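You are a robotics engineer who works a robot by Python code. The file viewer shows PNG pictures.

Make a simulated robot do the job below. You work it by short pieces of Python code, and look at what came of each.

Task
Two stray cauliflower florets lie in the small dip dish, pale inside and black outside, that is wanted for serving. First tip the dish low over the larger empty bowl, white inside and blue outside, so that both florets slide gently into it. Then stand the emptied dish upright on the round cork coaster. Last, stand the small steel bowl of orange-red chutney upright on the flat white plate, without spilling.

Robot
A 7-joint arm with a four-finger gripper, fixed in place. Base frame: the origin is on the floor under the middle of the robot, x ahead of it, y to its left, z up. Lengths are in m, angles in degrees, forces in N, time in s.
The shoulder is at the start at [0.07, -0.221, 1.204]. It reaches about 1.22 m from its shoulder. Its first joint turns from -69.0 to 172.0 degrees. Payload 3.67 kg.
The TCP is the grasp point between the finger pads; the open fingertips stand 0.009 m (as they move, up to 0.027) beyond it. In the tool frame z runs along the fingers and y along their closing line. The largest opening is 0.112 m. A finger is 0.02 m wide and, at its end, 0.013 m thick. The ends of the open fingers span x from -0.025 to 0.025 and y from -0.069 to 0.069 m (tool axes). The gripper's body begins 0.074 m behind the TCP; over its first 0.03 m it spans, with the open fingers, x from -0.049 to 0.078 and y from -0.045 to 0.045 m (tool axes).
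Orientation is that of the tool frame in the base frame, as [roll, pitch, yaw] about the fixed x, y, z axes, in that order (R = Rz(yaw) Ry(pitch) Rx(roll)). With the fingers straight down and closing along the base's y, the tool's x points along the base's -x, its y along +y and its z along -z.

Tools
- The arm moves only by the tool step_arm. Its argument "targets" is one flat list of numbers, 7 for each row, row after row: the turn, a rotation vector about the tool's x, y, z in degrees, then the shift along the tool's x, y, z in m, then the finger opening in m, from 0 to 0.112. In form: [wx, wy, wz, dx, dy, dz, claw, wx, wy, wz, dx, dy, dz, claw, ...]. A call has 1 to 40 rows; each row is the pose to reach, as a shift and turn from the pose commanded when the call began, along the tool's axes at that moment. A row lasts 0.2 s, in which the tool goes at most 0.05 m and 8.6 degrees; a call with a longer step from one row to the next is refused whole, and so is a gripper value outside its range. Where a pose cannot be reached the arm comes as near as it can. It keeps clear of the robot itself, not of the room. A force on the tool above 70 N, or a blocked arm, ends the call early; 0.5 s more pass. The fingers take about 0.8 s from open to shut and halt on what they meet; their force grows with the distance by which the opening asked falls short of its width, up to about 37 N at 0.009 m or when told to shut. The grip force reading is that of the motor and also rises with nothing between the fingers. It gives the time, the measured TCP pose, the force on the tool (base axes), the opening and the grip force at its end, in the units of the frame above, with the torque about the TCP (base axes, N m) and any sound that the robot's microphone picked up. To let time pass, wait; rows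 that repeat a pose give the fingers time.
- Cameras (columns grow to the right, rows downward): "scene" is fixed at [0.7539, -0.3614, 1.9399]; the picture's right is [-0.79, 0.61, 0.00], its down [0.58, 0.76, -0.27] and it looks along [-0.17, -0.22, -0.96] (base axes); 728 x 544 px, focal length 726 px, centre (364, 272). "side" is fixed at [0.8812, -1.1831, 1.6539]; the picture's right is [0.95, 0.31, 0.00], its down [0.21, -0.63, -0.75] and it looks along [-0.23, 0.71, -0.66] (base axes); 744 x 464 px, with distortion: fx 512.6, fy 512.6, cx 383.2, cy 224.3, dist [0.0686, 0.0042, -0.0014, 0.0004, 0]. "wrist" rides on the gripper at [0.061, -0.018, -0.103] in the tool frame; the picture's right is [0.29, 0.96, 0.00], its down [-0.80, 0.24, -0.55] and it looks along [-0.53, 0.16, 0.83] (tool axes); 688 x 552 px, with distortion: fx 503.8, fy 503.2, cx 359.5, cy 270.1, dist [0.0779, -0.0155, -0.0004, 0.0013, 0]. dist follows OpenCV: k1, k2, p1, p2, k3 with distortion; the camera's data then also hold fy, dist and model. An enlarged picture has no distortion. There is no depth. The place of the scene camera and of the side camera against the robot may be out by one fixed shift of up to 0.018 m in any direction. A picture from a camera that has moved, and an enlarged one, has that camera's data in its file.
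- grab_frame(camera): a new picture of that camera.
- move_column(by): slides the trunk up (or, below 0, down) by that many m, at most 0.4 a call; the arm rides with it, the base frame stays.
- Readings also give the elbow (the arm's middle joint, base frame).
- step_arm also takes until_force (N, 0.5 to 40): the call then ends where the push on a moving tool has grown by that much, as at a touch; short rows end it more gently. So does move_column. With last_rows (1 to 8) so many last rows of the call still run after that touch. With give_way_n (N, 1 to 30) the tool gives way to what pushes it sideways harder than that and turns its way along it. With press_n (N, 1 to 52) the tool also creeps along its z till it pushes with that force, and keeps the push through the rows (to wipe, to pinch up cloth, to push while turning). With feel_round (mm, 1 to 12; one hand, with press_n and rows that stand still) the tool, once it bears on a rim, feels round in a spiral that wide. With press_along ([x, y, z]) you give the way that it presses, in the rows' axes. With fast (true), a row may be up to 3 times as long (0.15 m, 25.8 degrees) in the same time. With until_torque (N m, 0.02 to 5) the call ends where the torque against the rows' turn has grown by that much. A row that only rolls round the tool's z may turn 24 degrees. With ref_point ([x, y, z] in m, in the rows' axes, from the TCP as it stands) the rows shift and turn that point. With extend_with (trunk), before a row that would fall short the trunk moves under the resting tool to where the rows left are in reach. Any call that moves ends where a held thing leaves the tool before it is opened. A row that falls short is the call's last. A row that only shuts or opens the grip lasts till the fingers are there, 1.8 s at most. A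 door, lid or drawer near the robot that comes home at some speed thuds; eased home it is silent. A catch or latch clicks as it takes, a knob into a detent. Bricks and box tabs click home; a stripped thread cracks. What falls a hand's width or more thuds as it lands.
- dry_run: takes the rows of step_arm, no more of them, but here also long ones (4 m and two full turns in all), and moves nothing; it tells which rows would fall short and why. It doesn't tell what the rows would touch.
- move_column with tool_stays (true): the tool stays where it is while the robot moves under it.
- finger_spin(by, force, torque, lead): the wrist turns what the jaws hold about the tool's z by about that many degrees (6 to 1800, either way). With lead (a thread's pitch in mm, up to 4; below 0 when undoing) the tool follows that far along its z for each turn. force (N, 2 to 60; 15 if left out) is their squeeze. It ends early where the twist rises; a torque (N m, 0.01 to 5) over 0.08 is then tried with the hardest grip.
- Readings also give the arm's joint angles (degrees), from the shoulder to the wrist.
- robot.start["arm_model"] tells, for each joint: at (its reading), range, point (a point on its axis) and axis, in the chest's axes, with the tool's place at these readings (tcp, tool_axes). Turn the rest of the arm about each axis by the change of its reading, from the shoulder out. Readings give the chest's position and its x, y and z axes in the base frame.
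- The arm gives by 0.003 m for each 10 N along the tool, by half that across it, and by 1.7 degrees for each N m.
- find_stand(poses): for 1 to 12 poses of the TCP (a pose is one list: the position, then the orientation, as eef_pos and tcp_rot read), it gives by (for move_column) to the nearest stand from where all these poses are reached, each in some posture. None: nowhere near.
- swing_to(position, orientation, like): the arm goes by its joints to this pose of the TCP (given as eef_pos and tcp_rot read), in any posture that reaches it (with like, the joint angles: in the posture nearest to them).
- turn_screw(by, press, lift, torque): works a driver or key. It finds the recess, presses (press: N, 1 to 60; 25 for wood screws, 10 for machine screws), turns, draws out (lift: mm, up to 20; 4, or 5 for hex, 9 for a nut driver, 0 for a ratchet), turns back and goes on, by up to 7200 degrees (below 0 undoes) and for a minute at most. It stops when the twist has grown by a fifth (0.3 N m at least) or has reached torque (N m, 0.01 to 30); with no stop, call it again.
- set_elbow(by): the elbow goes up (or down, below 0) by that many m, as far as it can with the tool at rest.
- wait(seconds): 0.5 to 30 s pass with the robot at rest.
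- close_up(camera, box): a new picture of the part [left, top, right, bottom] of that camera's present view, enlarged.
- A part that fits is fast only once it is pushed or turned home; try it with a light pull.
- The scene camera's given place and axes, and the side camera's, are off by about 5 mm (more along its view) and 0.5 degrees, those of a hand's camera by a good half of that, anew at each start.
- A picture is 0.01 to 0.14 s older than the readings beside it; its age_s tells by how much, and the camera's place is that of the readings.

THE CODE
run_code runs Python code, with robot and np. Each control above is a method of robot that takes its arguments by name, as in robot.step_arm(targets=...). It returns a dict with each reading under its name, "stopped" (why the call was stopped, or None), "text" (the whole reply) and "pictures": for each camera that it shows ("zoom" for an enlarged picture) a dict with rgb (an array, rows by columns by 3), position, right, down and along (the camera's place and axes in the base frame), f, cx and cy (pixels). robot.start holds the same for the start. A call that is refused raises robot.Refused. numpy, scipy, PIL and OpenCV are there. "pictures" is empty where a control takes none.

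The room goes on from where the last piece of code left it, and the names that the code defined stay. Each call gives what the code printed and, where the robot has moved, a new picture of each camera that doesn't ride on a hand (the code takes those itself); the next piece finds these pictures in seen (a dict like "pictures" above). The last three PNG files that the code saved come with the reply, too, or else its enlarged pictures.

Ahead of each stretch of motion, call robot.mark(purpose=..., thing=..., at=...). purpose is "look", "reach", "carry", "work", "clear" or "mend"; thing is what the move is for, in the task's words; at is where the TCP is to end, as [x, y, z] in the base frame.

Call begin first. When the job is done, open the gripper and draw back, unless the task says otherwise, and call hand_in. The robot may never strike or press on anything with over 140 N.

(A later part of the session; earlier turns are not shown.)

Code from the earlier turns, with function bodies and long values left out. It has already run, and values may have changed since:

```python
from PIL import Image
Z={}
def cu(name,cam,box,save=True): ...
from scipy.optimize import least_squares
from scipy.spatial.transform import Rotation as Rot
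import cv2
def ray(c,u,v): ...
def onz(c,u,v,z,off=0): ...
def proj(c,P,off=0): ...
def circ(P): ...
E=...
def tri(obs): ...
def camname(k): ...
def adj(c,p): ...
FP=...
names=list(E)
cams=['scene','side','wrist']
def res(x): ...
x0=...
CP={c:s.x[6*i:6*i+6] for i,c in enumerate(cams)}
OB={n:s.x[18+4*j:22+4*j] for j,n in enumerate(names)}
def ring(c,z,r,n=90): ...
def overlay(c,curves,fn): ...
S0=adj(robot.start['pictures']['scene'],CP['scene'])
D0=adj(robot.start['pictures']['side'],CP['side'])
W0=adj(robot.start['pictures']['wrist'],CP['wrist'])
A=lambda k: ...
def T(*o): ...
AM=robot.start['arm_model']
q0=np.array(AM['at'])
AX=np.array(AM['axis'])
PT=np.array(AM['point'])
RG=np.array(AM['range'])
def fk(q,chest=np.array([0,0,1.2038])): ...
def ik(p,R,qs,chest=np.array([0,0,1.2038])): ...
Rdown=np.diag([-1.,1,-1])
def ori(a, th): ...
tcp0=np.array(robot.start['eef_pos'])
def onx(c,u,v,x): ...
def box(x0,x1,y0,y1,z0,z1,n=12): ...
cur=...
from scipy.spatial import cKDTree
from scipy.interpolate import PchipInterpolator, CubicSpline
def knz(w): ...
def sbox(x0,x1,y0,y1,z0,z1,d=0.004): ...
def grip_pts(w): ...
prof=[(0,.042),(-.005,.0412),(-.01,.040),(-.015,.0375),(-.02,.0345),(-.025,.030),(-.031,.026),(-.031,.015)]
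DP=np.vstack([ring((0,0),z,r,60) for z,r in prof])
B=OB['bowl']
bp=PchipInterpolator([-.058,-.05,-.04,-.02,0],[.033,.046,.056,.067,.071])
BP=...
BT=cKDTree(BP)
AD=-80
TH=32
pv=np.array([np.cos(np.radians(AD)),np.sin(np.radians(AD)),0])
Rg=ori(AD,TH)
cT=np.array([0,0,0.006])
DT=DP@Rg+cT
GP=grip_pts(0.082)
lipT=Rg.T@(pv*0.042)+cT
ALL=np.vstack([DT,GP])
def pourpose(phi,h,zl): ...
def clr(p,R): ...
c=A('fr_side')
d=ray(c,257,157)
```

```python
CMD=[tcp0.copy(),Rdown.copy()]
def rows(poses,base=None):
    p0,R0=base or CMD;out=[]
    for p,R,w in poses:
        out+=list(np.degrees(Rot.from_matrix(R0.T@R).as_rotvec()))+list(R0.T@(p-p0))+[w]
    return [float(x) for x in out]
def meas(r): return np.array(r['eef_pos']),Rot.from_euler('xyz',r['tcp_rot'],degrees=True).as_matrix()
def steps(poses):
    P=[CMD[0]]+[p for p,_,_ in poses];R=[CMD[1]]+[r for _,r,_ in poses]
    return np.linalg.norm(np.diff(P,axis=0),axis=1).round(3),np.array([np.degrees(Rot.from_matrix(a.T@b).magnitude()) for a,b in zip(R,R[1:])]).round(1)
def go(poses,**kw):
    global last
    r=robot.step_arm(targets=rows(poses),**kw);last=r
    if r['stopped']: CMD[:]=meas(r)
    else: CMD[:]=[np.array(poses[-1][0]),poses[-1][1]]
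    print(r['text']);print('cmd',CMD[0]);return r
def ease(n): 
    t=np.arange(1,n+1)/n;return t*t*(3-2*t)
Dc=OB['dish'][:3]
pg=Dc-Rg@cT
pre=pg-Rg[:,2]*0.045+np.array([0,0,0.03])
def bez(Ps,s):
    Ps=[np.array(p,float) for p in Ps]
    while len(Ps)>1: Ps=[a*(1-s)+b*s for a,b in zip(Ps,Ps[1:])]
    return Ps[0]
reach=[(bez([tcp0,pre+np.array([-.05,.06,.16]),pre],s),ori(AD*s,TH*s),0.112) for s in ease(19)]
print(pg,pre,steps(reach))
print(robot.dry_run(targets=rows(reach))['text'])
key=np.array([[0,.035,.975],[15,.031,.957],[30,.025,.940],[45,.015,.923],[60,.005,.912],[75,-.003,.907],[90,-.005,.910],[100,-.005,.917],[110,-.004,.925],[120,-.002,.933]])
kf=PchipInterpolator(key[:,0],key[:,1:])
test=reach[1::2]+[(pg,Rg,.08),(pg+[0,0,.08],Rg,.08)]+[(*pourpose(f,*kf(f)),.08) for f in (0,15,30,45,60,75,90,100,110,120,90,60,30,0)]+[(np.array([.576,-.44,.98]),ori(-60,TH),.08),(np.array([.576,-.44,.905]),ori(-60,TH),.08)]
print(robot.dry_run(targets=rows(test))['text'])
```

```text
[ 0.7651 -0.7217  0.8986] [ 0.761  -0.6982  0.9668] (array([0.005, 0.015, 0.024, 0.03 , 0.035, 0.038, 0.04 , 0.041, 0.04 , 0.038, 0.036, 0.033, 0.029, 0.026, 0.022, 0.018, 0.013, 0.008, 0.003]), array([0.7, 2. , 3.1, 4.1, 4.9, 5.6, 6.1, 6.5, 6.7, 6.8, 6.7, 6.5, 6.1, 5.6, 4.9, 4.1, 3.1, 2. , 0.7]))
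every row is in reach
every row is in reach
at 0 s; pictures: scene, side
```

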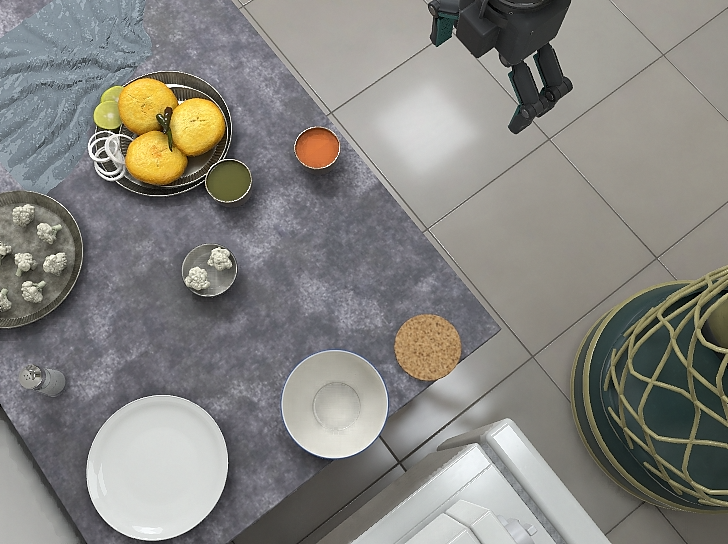

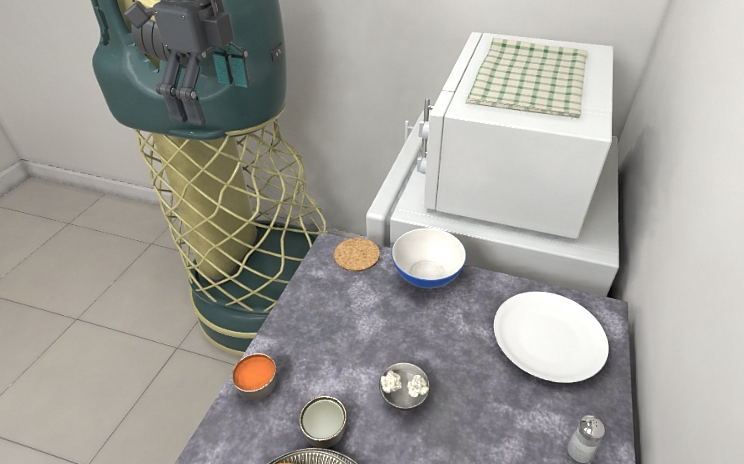

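```python
robot.mark(purpose='reach',thing='small dip dish',at=[float(x) for x in pg])
r=go(reach)
Z['pre_wrist']=robot.close_up(camera='wrist',box=[0,0,688,552])['pictures']['zoom']
Image.fromarray(Z['pre_wrist']['rgb']).save('pre_wrist.png')
Z['pref_wrist']=robot.grab_frame(camera='wrist')['pictures']['wrist']
c=A('pref_wrist');d=OB['dish']
overlay(c,[ring(d,d[2],d[3])],'o1.png')
cu('pre_side','side',[310,280,510,420])
Ppre=meas(r)
```

```text
t: 4.3
eef_pos: [0.7611, -0.6987, 0.9658]
tcp_rot: [180.0, 32.1, 100.2]
wrist_force: [-0.2, 0.7, -0.2]
ft_torque: [0.0, 0.01, -0.01]
width: 0.1117
grip_force: 0.0
joint angles: [109.0, -8.0, -59.2, 89.5, 60.3, -32.2, 14.3]
elbow: [0.5663, -0.1784, 1.3534]
joints allow a turn about the tool's z of: [160.0, -280.0]
trunk travel left (down, up): [-0.652, 0.188]
chest position: [-0.0004, -0.0002, 1.2036]
chest axes: [[1.0, 0.0, 0.0], [0.0, 1.0, 0.0004], [0.0, -0.0004, 1.0]]
cmd [ 0.761  -0.6982  0.9668]
at 4 s; pictures: scene, side, pre_wrist.png, o1.png, pre_side.png
```

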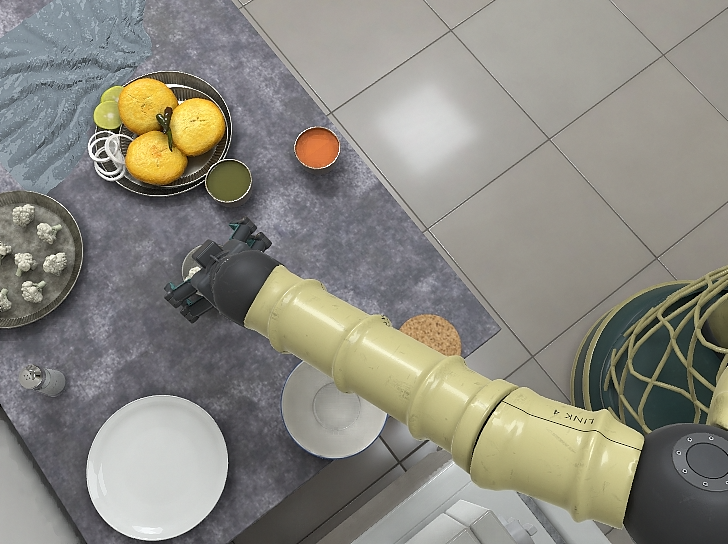

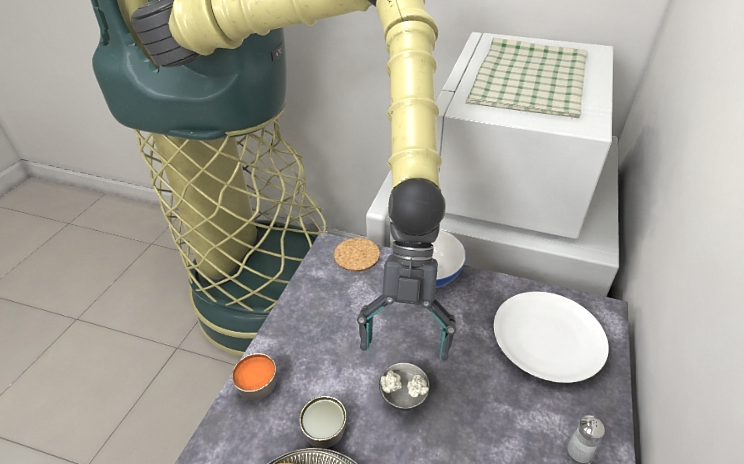

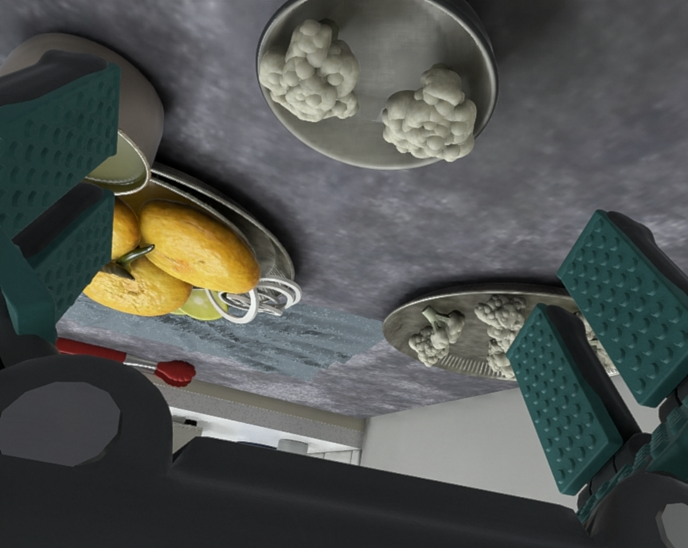

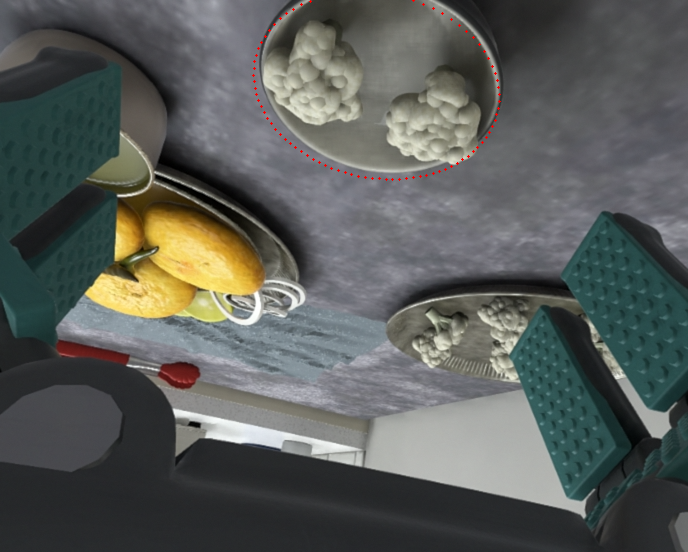

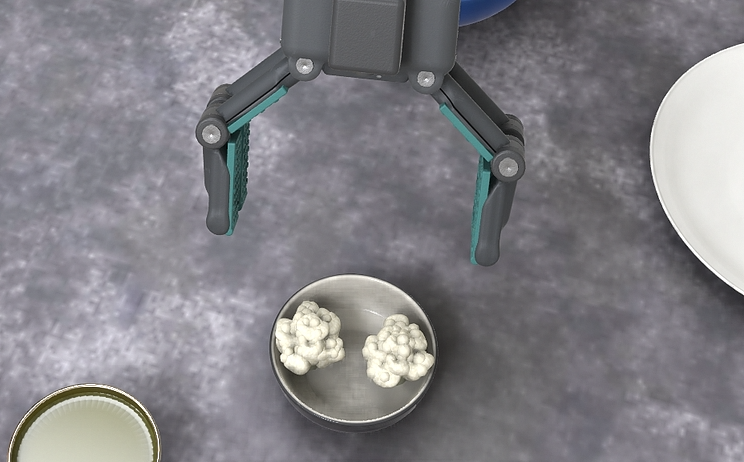

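```python
def adj2(c,p,cam):
    if cam!='wrist': return adj(c,p)
    M=np.c_[c['right'],c['down'],c['along']]
    return adj(c,np.r_[M@p[:3],M@p[3:]])
A=lambda k: adj2(Z[k],CP[camname(k)],camname(k))
E['dish']['pre_wrist']=[(256,58),(287,1),(385,169),(497,80),(290,135),(486,121),(330,158),(472,29)]
tw=lambda P,t: P[0]+P[1]@np.array(t)
FP2=FP+[('pre_side',(211,134),tw(Ppre,(-.027,-.0685,-.040))),('pre_side',(508,167),tw(Ppre,(-.027,.0685,-.040))),
 ('pre_side',(230,236),tw(Ppre,(-.025,-.056,.009))),('pre_side',(472,263),tw(Ppre,(-.025,.056,.009))),
 ('pre_wrist',(119,65),tw(Ppre,(.025,-.056,.009))),('pre_wrist',(116,153),tw(Ppre,(.005,-.056,.009))),('pre_wrist',(113,191),tw(Ppre,(-.005,-.056,.009))),('pre_wrist',(111,258),tw(Ppre,(-.025,-.056,.009))),
 ('pre_wrist',(598,209),tw(Ppre,(.025,.056,.009))),('pre_wrist',(556,273),tw(Ppre,(.005,.056,.009))),('pre_wrist',(538,303),tw(Ppre,(-.005,.056,.009))),('pre_wrist',(506,353),tw(Ppre,(-.025,.056,.009)))]
def res(x):
    r=[];cp={c:x[6*i:6*i+6] for i,c in enumerate(cams)}
    for c in cams:
        s=(0.003,0.005) if c=='wrist' else (0.011,0.008)
        r+=list(cp[c][:3]/s[0])+list(cp[c][3:]/s[1])
    for j,n in enumerate(names):
        X=x[18+4*j:22+4*j]
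        for k,pts in E[n].items():
            c=adj2(Z[k],cp[camname(k)],camname(k))
            for u,v in pts:
                P=onz(c,u,v,X[2]);r.append((np.hypot(*(P[:2]-X[:2]))-X[3])/0.0004)
    for k,uv,P in FP2:
        c=adj2(Z[k],cp[camname(k)],camname(k));r+=list((proj(c,np.array(P))[0]-uv)/3)
    return np.array(r)
def solve():
    global CP,OB
    s=least_squares(res,x0);cov=np.linalg.inv(s.jac.T@s.jac);sd=np.sqrt(np.diag(cov))
    print(s.x[:18].reshape(3,6));print(s.cost)
    for j,n in enumerate(names): print(n,s.x[18+4*j:22+4*j],sd[18+4*j:22+4*j])
    CP={c:s.x[6*i:6*i+6] for i,c in enumerate(cams)};OB={n:s.x[18+4*j:22+4*j] for j,n in enumerate(names)}
solve()
for k,uv,P in FP2: print(k,uv,proj(A(k),np.array(P)).round(0))
S0=adj(robot.start['pictures']['scene'],CP['scene']);D0=adj(robot.start['pictures']['side'],CP['side']);W0=adj2(robot.start['pictures']['wrist'],CP['wrist'],'wrist')
print('table corner',T((S0,(501,328)),(A('fr_side'),(71,332)),(W0,(520,126))))
```

```text
[[ 0.001   0.0084  0.0001  0.0073 -0.0123 -0.0012]
 [-0.0019  0.0078  0.0025 -0.0026  0.0002 -0.002 ]
 [ 0.0037 -0.0001  0.0021  0.0042 -0.0048 -0.0036]]
62.07992324833141
dish [ 0.769  -0.7251  0.8891  0.0422] [0.0003 0.0005 0.0005 0.0001]
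chut [ 0.5237 -0.783   0.8964  0.0361] [0.0003 0.0005 0.0006 0.0001]
bowl [ 0.739  -0.4485  0.9255  0.0747] [0.0007 0.0004 0.0007 0.0001]
coaster [ 0.5778 -0.4363  0.863   0.0498] [0.0007 0.0005 0.0008 0.0001]
plate [ 0.9899 -0.5355  0.8784  0.0998] [0.0008 0.0007 0.0009 0.0002]
g_side (446, 281) [[445. 279.]]
g_side (483, 285) [[483. 285.]]
g_side (503, 290) [[502. 288.]]
g_side (542, 295) [[540. 294.]]
g_scene (135, 170) [[136. 171.]]
g_scene (189, 133) [[190. 133.]]
g_scene (392, 459) [[392. 456.]]
pre_side (211, 134) [[213. 135.]]
pre_side (508, 167) [[508. 167.]]
pre_side (230, 236) [[234. 235.]]
pre_side (472, 263) [[471. 262.]]
pre_wrist (119, 65) [[122.  67.]]
pre_wrist (116, 153) [[118. 154.]]
pre_wrist (113, 191) [[116. 193.]]
pre_wrist (111, 258) [[113. 260.]]
pre_wrist (598, 209) [[595. 207.]]
pre_wrist (556, 273) [[555. 272.]]
pre_wrist (538, 303) [[537. 301.]]
pre_wrist (506, 353) [[504. 353.]]
table corner (array([ 0.4708, -0.3923,  0.8537]), [np.float64(0.0004), np.float64(0.0005), np.float64(0.0005)])
at 4 s; pictures: none, as the robot has not moved
```

```python
Dc=np.array([0.7688,-0.7251,0.8895]);pg=Dc-Rg@cT
robot.mark(purpose='reach',thing='small dip dish',at=[float(x) for x in pg])
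p0=CMD[0].copy()
r=go([(p0+(pg-p0)*s,Rg,0.112-0.012*s) for s in ease(7)])
Z['in_wrist']=robot.close_up(camera='wrist',box=[0,0,688,552])['pictures']['zoom']
overlay(A('in_wrist'),[ring(OB['dish'],*OB['dish'][2:])],'o1.png')
cu('in_side','side',[330,330,480,430])
Pin=meas(r)
```

```text
t: 6.6
eef_pos: [0.7692, -0.7235, 0.8947]
tcp_rot: [-179.9, 31.9, 100.2]
wrist_force: [-0.2, 0.0, -0.2]
ft_torque: [-0.04, 0.01, -0.01]
width: 0.1007
grip_force: 0.1
joint angles: [103.6, -4.1, -57.2, 84.7, 62.2, -29.4, 14.9]
elbow: [0.5811, -0.2122, 1.3098]
joints allow a turn about the tool's z of: [160.0, -280.0]
trunk travel left (down, up): [-0.652, 0.188]
chest position: [-0.0, -0.0003, 1.2039]
chest axes: [[1.0, 0.0, -0.0003], [0.0, 1.0, 0.0005], [0.0003, -0.0005, 1.0]]
cmd [ 0.7682 -0.722   0.8946]
at 7 s; pictures: scene, side, o1.png, in_side.png
```

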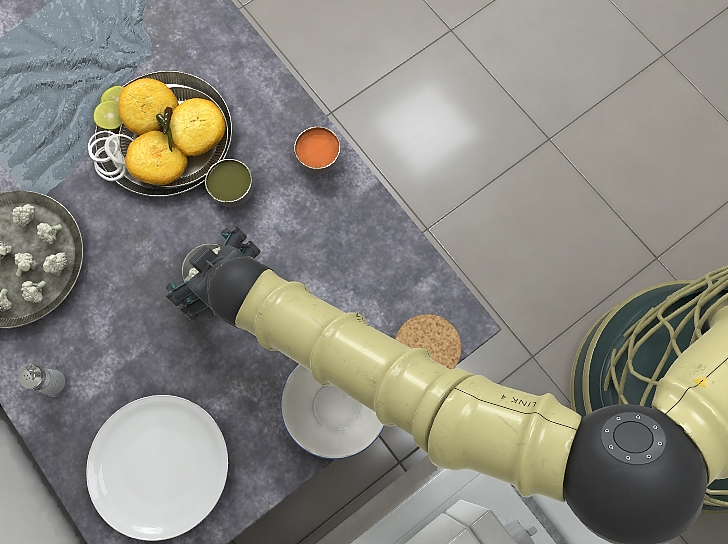

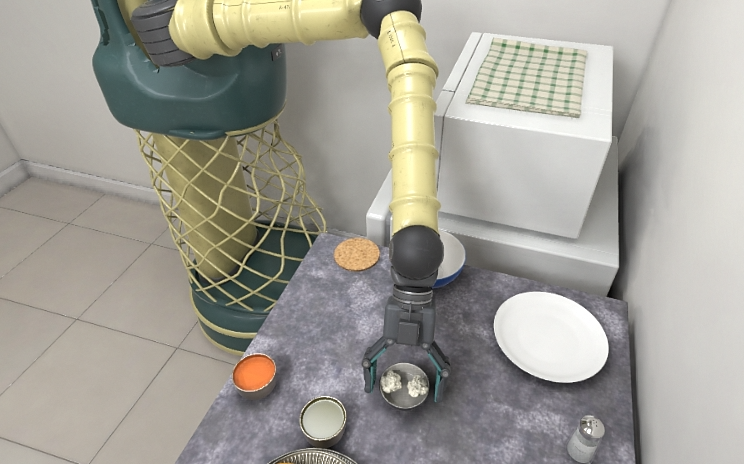

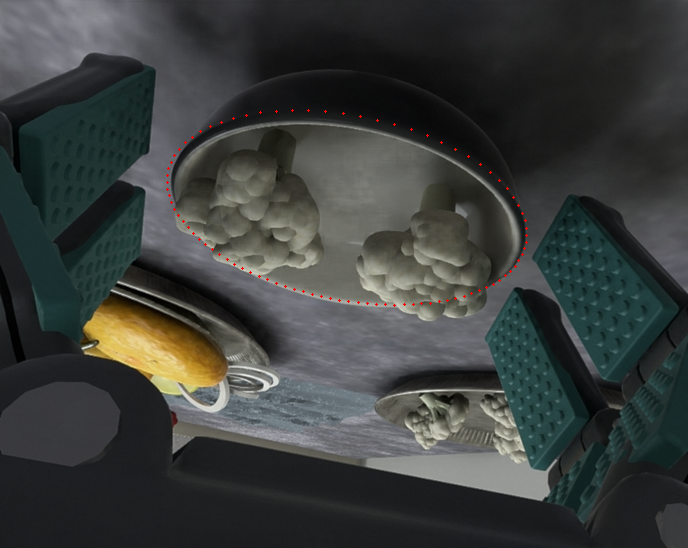

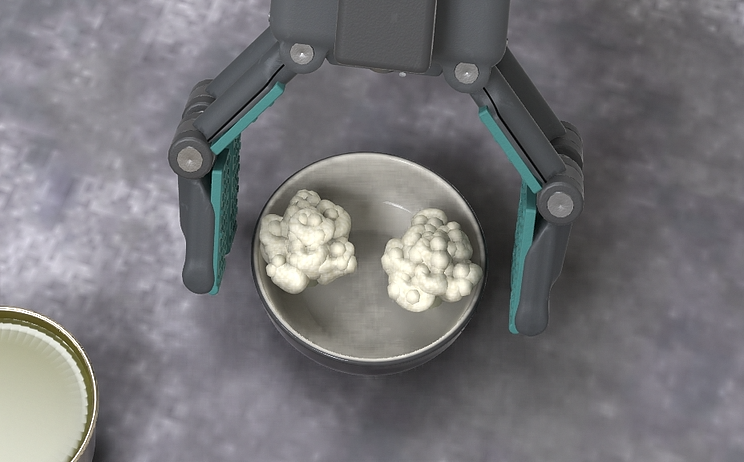

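```python
pg2=pg+np.array([-0.0008,0.001,0])
r=go([(pg2,Rg,w) for w in (0.092,0.085,0.079,0.075)])
Z['gr_wrist']=robot.close_up(camera='wrist',box=[0,0,688,552])['pictures']['zoom']
overlay(A('gr_wrist'),[ring(OB['dish'],*OB['dish'][2:])],'o1.png')
cu('gr_side','side',[330,330,480,430])
Pgr=meas(r)
```

```text
t: 7.9
eef_pos: [0.7683, -0.7208, 0.8954]
tcp_rot: [179.9, 31.8, 100.1]
wrist_force: [0.2, 1.6, 1.7]
mean force: [-0.14, -0.02, 0.42]
ft_torque: [-0.01, -0.05, 0.03]
width: 0.0837
grip_force: 35.6
joint angles: [103.9, -4.2, -57.0, 85.0, 62.2, -29.2, 14.7]
elbow: [0.5785, -0.2168, 1.3083]
joints allow a turn about the tool's z of: [160.0, -280.0]
trunk travel left (down, up): [-0.652, 0.188]
chest position: [-0.0002, -0.0001, 1.204]
chest axes: [[1.0, -0.0001, -0.0001], [0.0001, 1.0, 0.0004], [0.0001, -0.0004, 1.0]]
cmd [ 0.7674 -0.721   0.8946]
at 8 s; pictures: scene, side, o1.png, gr_side.png
```

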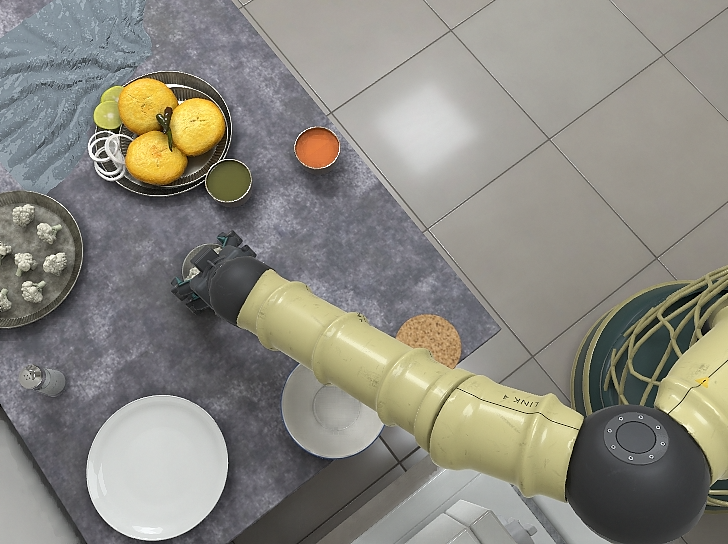

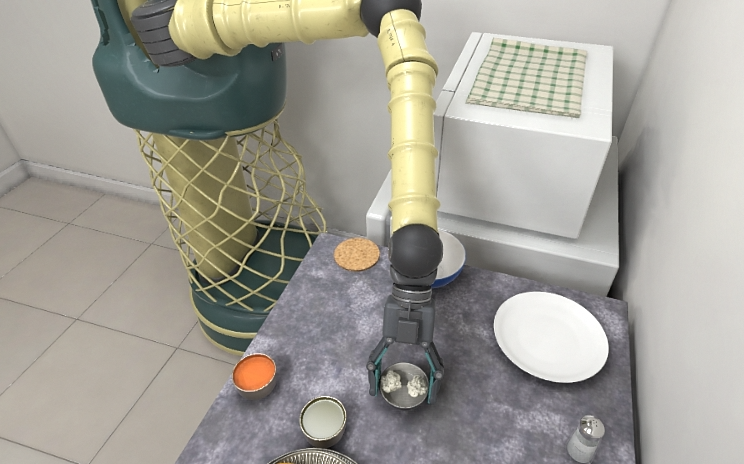

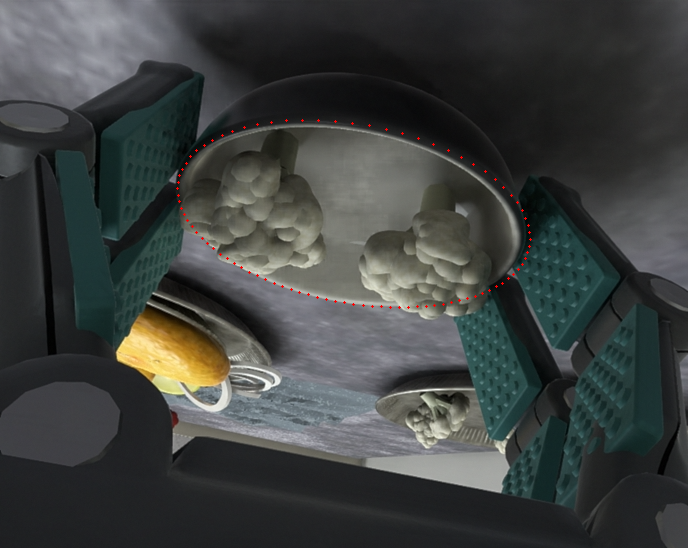

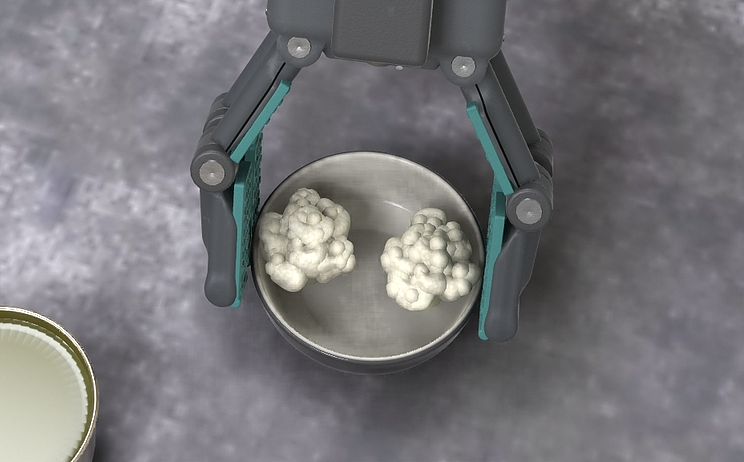

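```python
B=OB['bowl']
BP=np.vstack([ring(B,B[2]+z,bp(z)+o+.0005,200) for z in np.linspace(-.058,0,30) for o in (0,.0035)]+[ring(B,B[2]+.001,.073,200)])
BT=cKDTree(BP)
cT=Pgr[1].T@(OB['dish'][:3]-Pgr[0]);cT[1]=0;print('cT',cT)
DT=DP@Rg+cT;GP=grip_pts(0.084);lipT=Rg.T@(pv*0.042)+cT;ALL=np.vstack([DT,GP])
key=np.array([[0,.035,.972],[15,.031,.955],[30,.025,.937],[45,.015,.920],[60,.005,.908],[75,-.003,.903],[90,-.005,.906],[100,-.005,.913],[110,-.004,.921],[120,-.002,.929]])
kf=PchipInterpolator(key[:,0],key[:,1:])
print([(f,round(clr(*pourpose(f,*kf(f))),4)) for f in range(0,121,10)])
WG=0.075
pe,Re=pourpose(0,*kf(0));p0=CMD[0].copy()
carry=[(bez([p0,p0+[0,0,.10],pe+[.008,-.07,.02],pe],s),Rg,WG) for s in ease(16)]
cl=[round(clr(p,R),3) for p,R,_ in carry];print(cl,steps(carry)[0],pe)
assert min(cl)>0.01
robot.mark(purpose='carry',thing='small dip dish with the two florets, over the larger bowl',at=[float(x) for x in pe])
r=go(carry)
Z['ov_wrist']=robot.close_up(camera='wrist',box=[0,0,688,552])['pictures']['zoom']
P=meas(r);rimT=ring((0,0),0,.0422)@Rg+cT
overlay(A('ov_wrist'),[rimT@P[1].T+P[0],ring(B,*B[2:])],'o1.png')
cu('ov_side','side',[340,170,540,300])
```

```text
cT [-0.0004  0.      0.0077]
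[(0, np.float64(0.0249)), (10, np.float64(0.023)), (20, np.float64(0.0212)), (30, np.float64(0.0194)), (40, np.float64(0.0176)), (50, np.float64(0.0146)), (60, np.float64(0.0133)), (70, np.float64(0.0126)), (80, np.float64(0.0134)), (90, np.float64(0.0129)), (100, np.float64(0.0129)), (110, np.float64(0.0128)), (120, np.float64(0.0123))]
[np.float64(inf), np.float64(inf), np.float64(inf), np.float64(inf), np.float64(inf), np.float64(inf), np.float64(inf), np.float64(inf), np.float64(inf), np.float64(0.024), np.float64(0.024), np.float64(0.025), np.float64(inf), np.float64(0.028), np.float64(0.026), np.float64(0.025)] [0.003 0.009 0.014 0.017 0.022 0.027 0.031 0.035 0.036 0.035 0.031 0.026 0.019 0.013 0.008 0.003] [ 0.737  -0.4373  0.9783]
t: 12.5
eef_pos: [0.7541, -0.6147, 0.9796]
tcp_rot: [179.9, 32.1, 100.1]
wrist_force: [0.4, 0.6, 1.0]
ft_torque: [-0.02, 0.0, 0.01]
width: 0.076
grip_force: 0.1
joint angles: [130.8, 4.8, -27.1, 96.8, -28.3, -22.0, 85.6]
elbow: [0.4841, -0.2826, 1.5189]
joints allow a turn about the tool's z of: [160.0, -290.0]
trunk travel left (down, up): [-0.652, 0.188]
chest position: [-0.0005, 0.0008, 1.2048]
chest axes: [[1.0, 0.0001, 0.0001], [-0.0001, 1.0, -0.0001], [-0.0001, 0.0001, 1.0]]
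stopped in row 8: the held thing left the tool; the commanded pose is now the measured one
cmd [ 0.7541 -0.6147  0.9796]
at 13 s; pictures: scene, side, o1.png, ov_side.png
```

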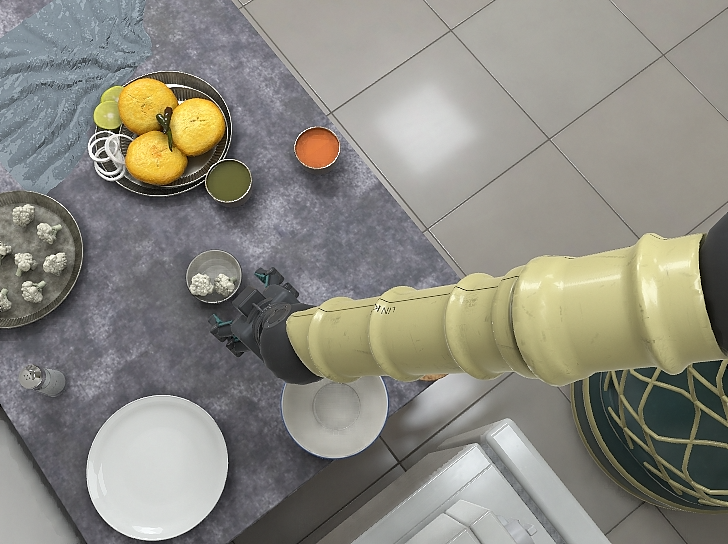

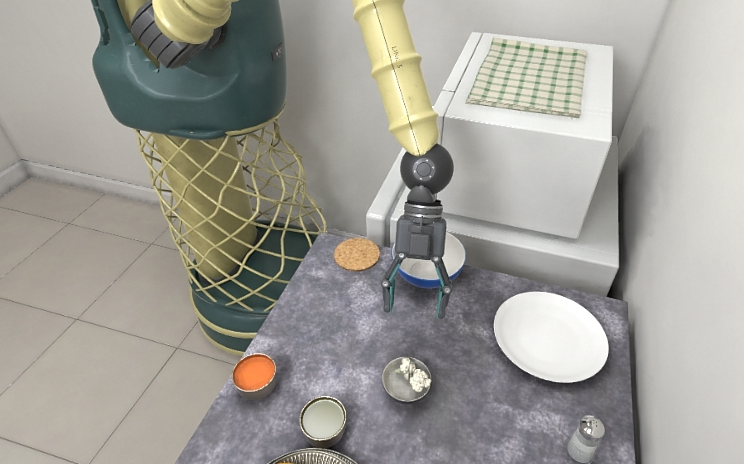

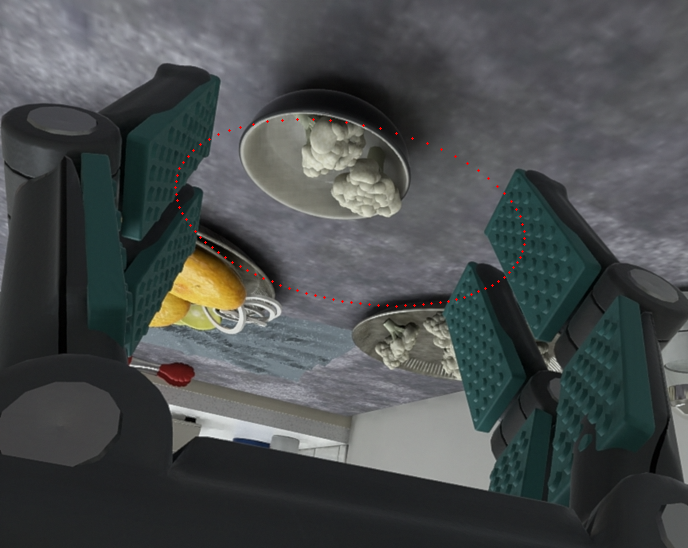

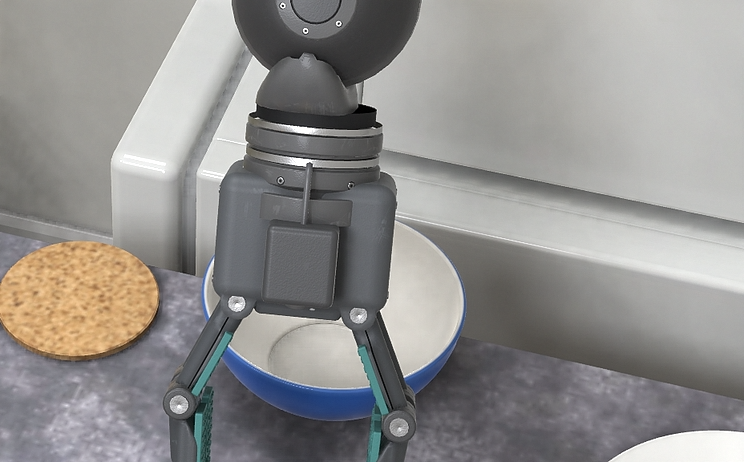

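```python
Pov=P
cu('d2_scene','scene',[165,236,265,316]);cu('d2_side','side',[357,340,457,420]);cu('d2_wrist','wrist',[215,65,445,249])
def tool_on_y(k,Pose,uv,y):
    c=A(k);o=Pose[1].T@(c['position']-Pose[0]);d=Pose[1].T@ray(c,*uv);return o+d*(y-o[1])/d[1]
for uv,y in [((203,73),-.0425),((526,177),.0425),((570,348),.0425),((111,240),-.0425)]: print('grip',tool_on_y('gr_wrist',Pgr,uv,y))
for uv,y in [((220,77),-.0385),((519,169),.0385),((485,232),.0385),((470,262),.0385),((445,312),.0385)]: print('now',tool_on_y('ov_wrist',Pov,uv,y))
def tool_on_x(k,Pose,uv,x):
    c=A(k);o=Pose[1].T@(c['position']-Pose[0]);d=Pose[1].T@ray(c,*uv);return o+d*(x-o[0])/d[0]
for uv,x in [((238,307),-.025),((479,338),-.025),((243,182),-.025),((492,216),-.025),((211,172),-.027),((528,211),-.027)]: print('side',tool_on_x('gr_side',Pgr,uv,x))
```

```text
grip [ 0.0257 -0.0425  0.0185]
grip [0.0215 0.0425 0.0265]
grip [ 0.0085  0.0425 -0.0272]
grip [ 0.0106 -0.0425 -0.0314]
now [ 0.0254 -0.0385  0.0209]
now [0.025  0.0385 0.0207]
now [0.0049 0.0385 0.022 ]
now [-0.0054  0.0385  0.0219]
now [-0.0246  0.0385  0.0218]
side [-0.025  -0.043   0.0206]
side [-0.025   0.0412  0.0209]
side [-0.025  -0.0444 -0.0259]
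side [-0.025   0.0417 -0.0244]
side [-0.027  -0.0555 -0.0292]
side [-0.027   0.0537 -0.0287]
at 13 s; pictures: d2_scene.png, d2_side.png, d2_wrist.png
```

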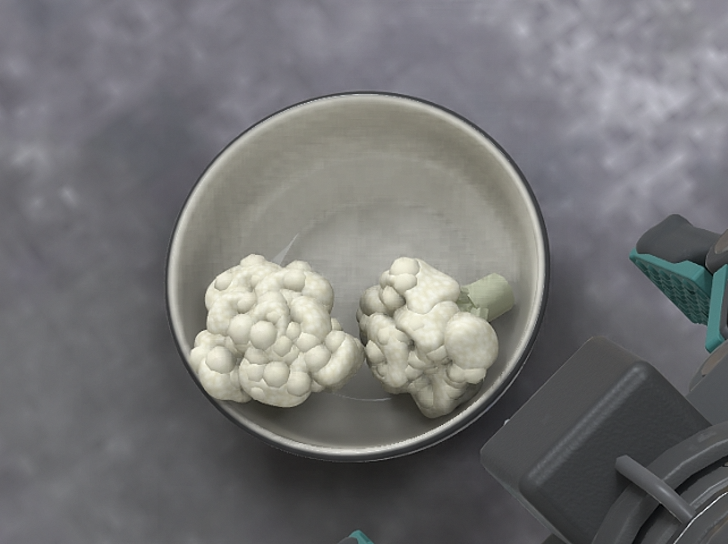

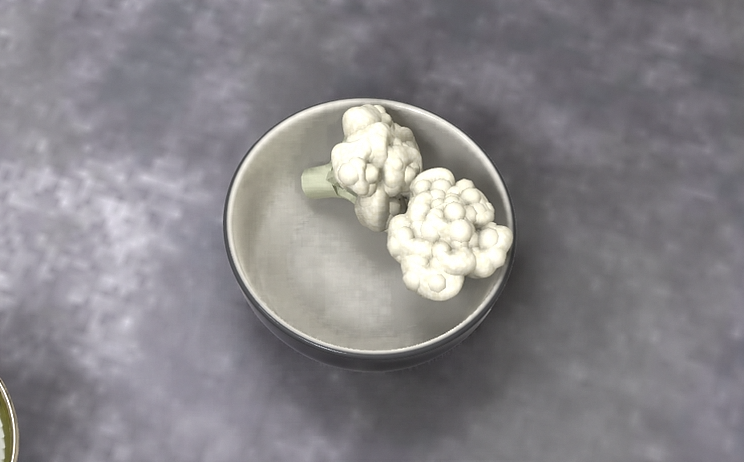

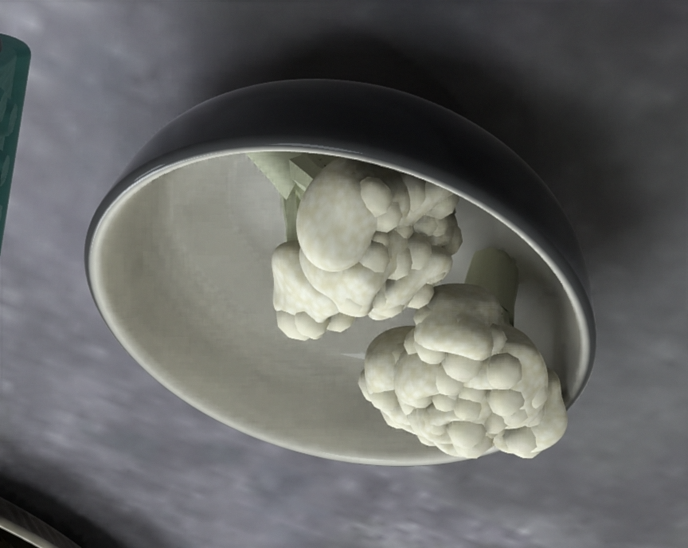

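```python
def pads(w,n=14):
    k=knz(w);o=[]
    for s in(1,-1):
        for x0,x1 in((.005,.025),(-.025,-.005)):
            o.append(box(x0,x1,s*(w/2+.0005),s*(w/2+.0005),k+.004,k+.0495,n))
    return np.vstack(o)
def up(c,f,box):
    d=dict(c);l,t,r,b=box
    im=(255*(c['rgb'][t:b,l:r]/255.)**0.6).astype(np.uint8)
    d['rgb']=cv2.resize(im,None,fx=f,fy=f,interpolation=cv2.INTER_CUBIC);d['f']=c['f']*f;d['cx']=(c['cx']-l)*f;d['cy']=(c['cy']-t)*f
    return d
overlay(up(A('gr_wrist'),2,(0,30,688,480)),[pads(.0837)@Pgr[1].T+Pgr[0]],'o1.png')
overlay(up(A('ov_wrist'),2,(0,30,688,480)),[pads(.076)@Pov[1].T+Pov[0]],'o2.png')
overlay(up(A('gr_side'),3,(160,60,590,390)),[pads(.0837)@Pgr[1].T+Pgr[0]],'o3.png')
```

```text
at 13 s; pictures: o1.png, o2.png, o3.png
```

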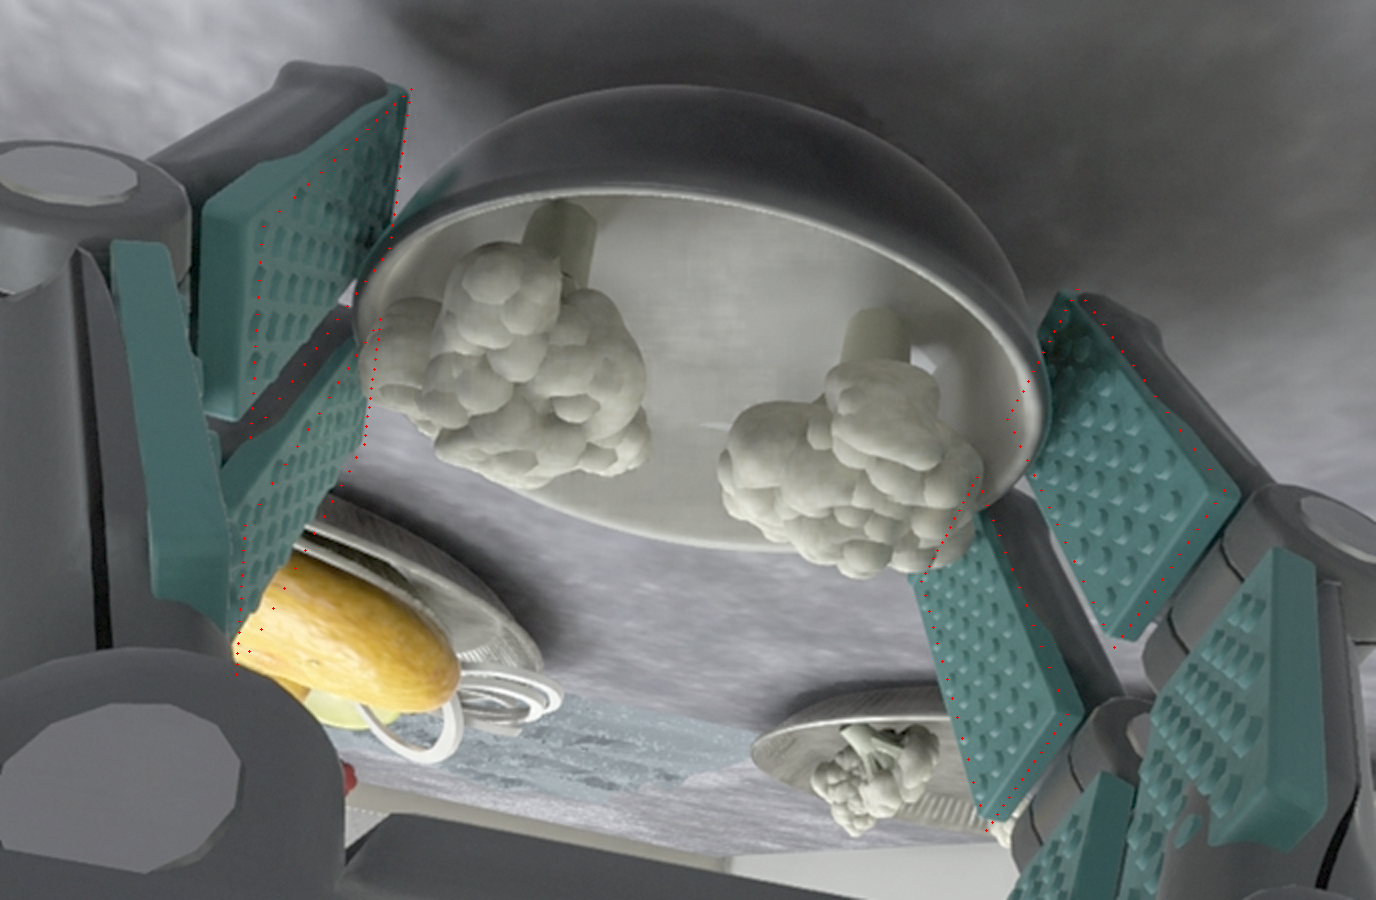

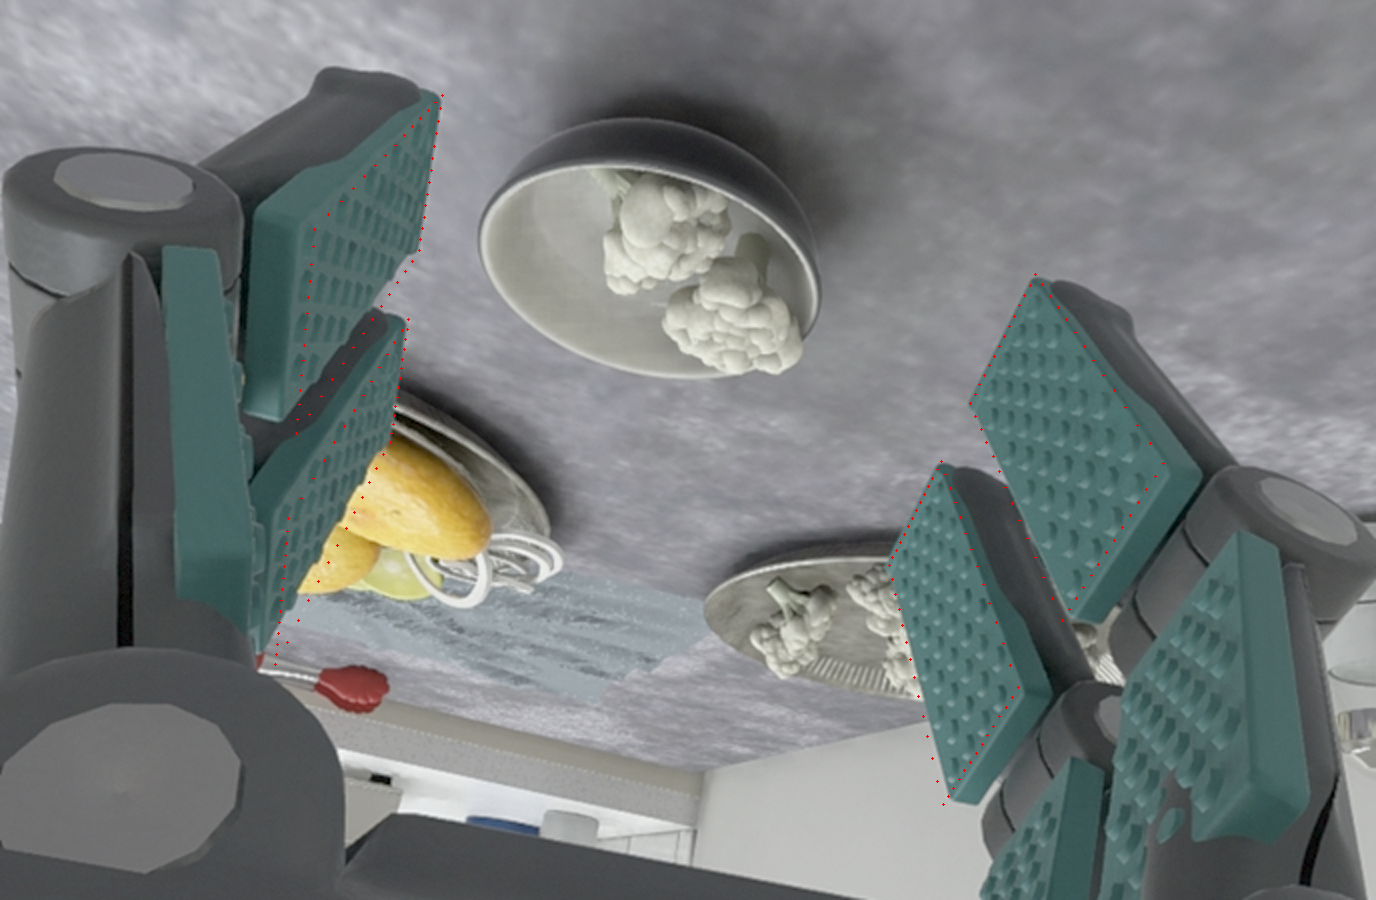

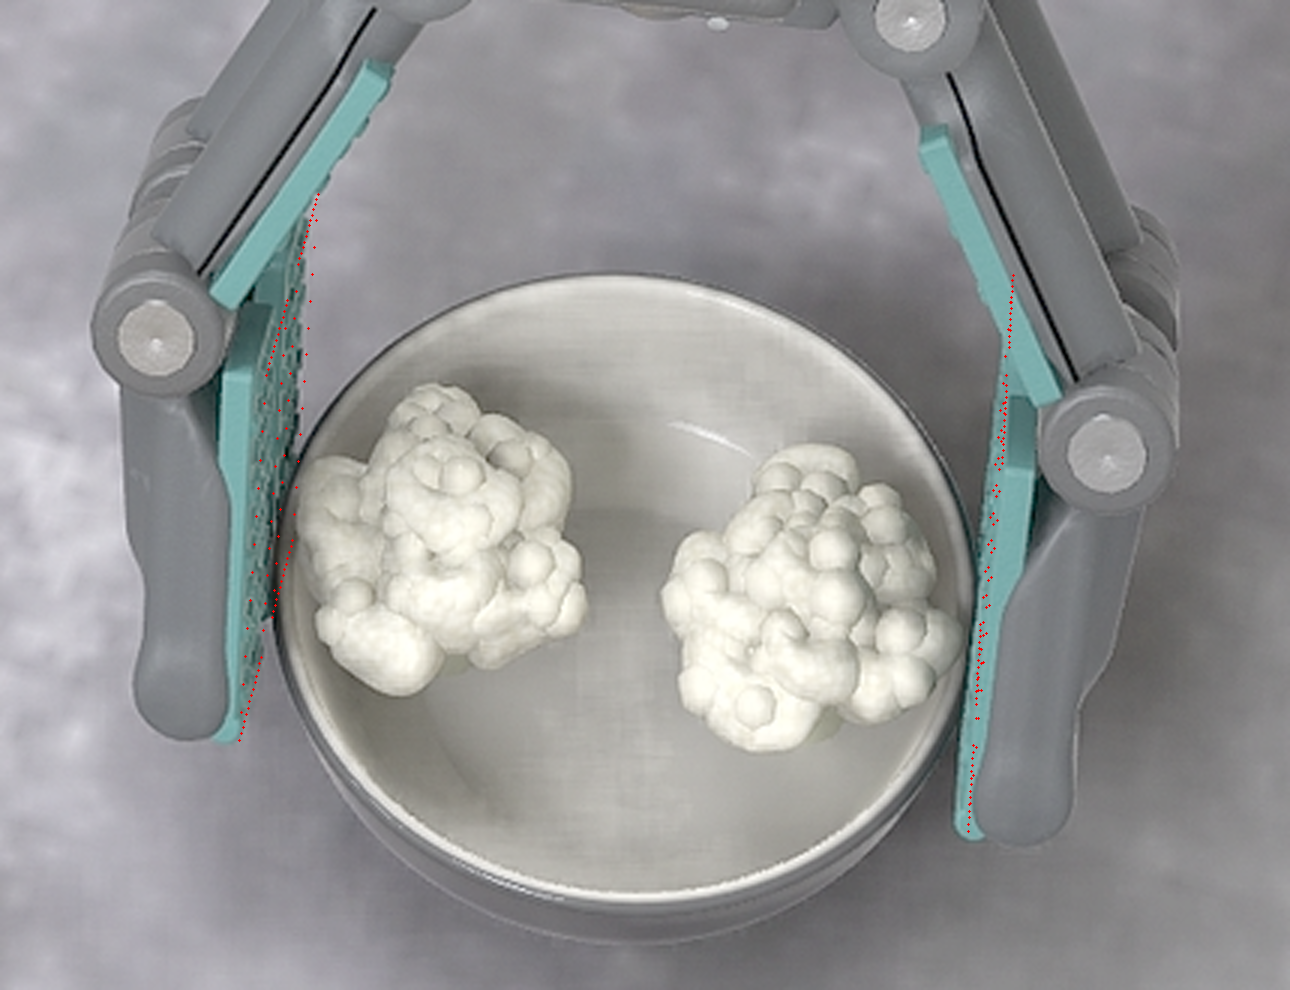

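```python
E['dish2']={'d2_scene':[(362,91),(165,282),(550,271),(354,461),(221,148),(497,143),(222,410),(489,406)],
 'd2_side':[(365,98),(223,222),(516,232),(372,357),(262,137),(477,142)],
 'd2_wrist':[(84,255),(290,143),(596,335),(410,465),(200,402),(470,194),(130,174),(300,447)]}
E['dish']['in_wrist']=[(170,185),(305,116),(526,232),(335,303),(440,142),(508,277),(215,127)]
names=list(E);x0=np.r_[x0[:38],[.768,-.713,.889,.042]]
solve()
def ortho(c,z,xr,yr,st=0.0005):
    X,Y=np.meshgrid(np.arange(*xr,st),np.arange(*yr,st));uv=proj(c,np.c_[X.ravel(),Y.ravel(),np.full(X.size,z)]).astype(np.float32)
    g=cv2.cvtColor(c['rgb'],cv2.COLOR_RGB2GRAY).astype(np.float32)
    im=cv2.remap(g,uv[:,0].reshape(X.shape),uv[:,1].reshape(X.shape),cv2.INTER_LINEAR)
    return cv2.GaussianBlur(im,(0,0),2)-cv2.GaussianBlur(im,(0,0),12)
for a,b,xr,yr in [('ov_wrist','d2_scene',(.715,.76),(-.675,-.655)),('ov_wrist','d2_side',(.715,.80),(-.655,-.615)),('pre_wrist','dish_side',(.82,.86),(-.78,-.70)),('pre_wrist','dish_scene',(.815,.845),(-.77,-.71)),('pre_wrist','dish_scene',(.695,.72),(-.76,-.71))]:
    zs=np.arange(.848,.870,.0005);sc=[np.corrcoef(ortho(A(a),z,xr,yr).ravel(),ortho(A(b),z,xr,yr).ravel())[0,1] for z in zs]
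    print(a,b,zs[np.argmax(sc)].round(4),np.max(sc).round(2))
```

```text
[[-0.0003  0.007  -0.0009  0.0085 -0.0133 -0.0011]
 [-0.0029  0.0081  0.0008 -0.0007 -0.0003 -0.0022]
 [ 0.0036 -0.0004  0.0024  0.0022 -0.0044 -0.0036]]
106.99272790384839
dish [ 0.7689 -0.7244  0.8904  0.042 ] [0.0003 0.0004 0.0003 0.0001]
chut [ 0.5241 -0.7823  0.8972  0.036 ] [0.0003 0.0004 0.0005 0.0001]
bowl [ 0.7388 -0.4485  0.9269  0.0745] [0.0006 0.0004 0.0006 0.0001]
coaster [ 0.578  -0.4363  0.8645  0.0497] [0.0006 0.0005 0.0007 0.0001]
plate [ 0.9892 -0.5352  0.8798  0.0996] [0.0006 0.0006 0.0007 0.0001]
dish2 [ 0.7689 -0.712   0.8898  0.0419] [0.0003 0.0004 0.0004 0.0001]
ov_wrist d2_scene 0.87 0.29
ov_wrist d2_side 0.8535 0.2
pre_wrist dish_side 0.8665 0.25
pre_wrist dish_scene 0.852 0.06
pre_wrist dish_scene 0.862 0.15
at 13 s; pictures: none, as the robot has not moved
```

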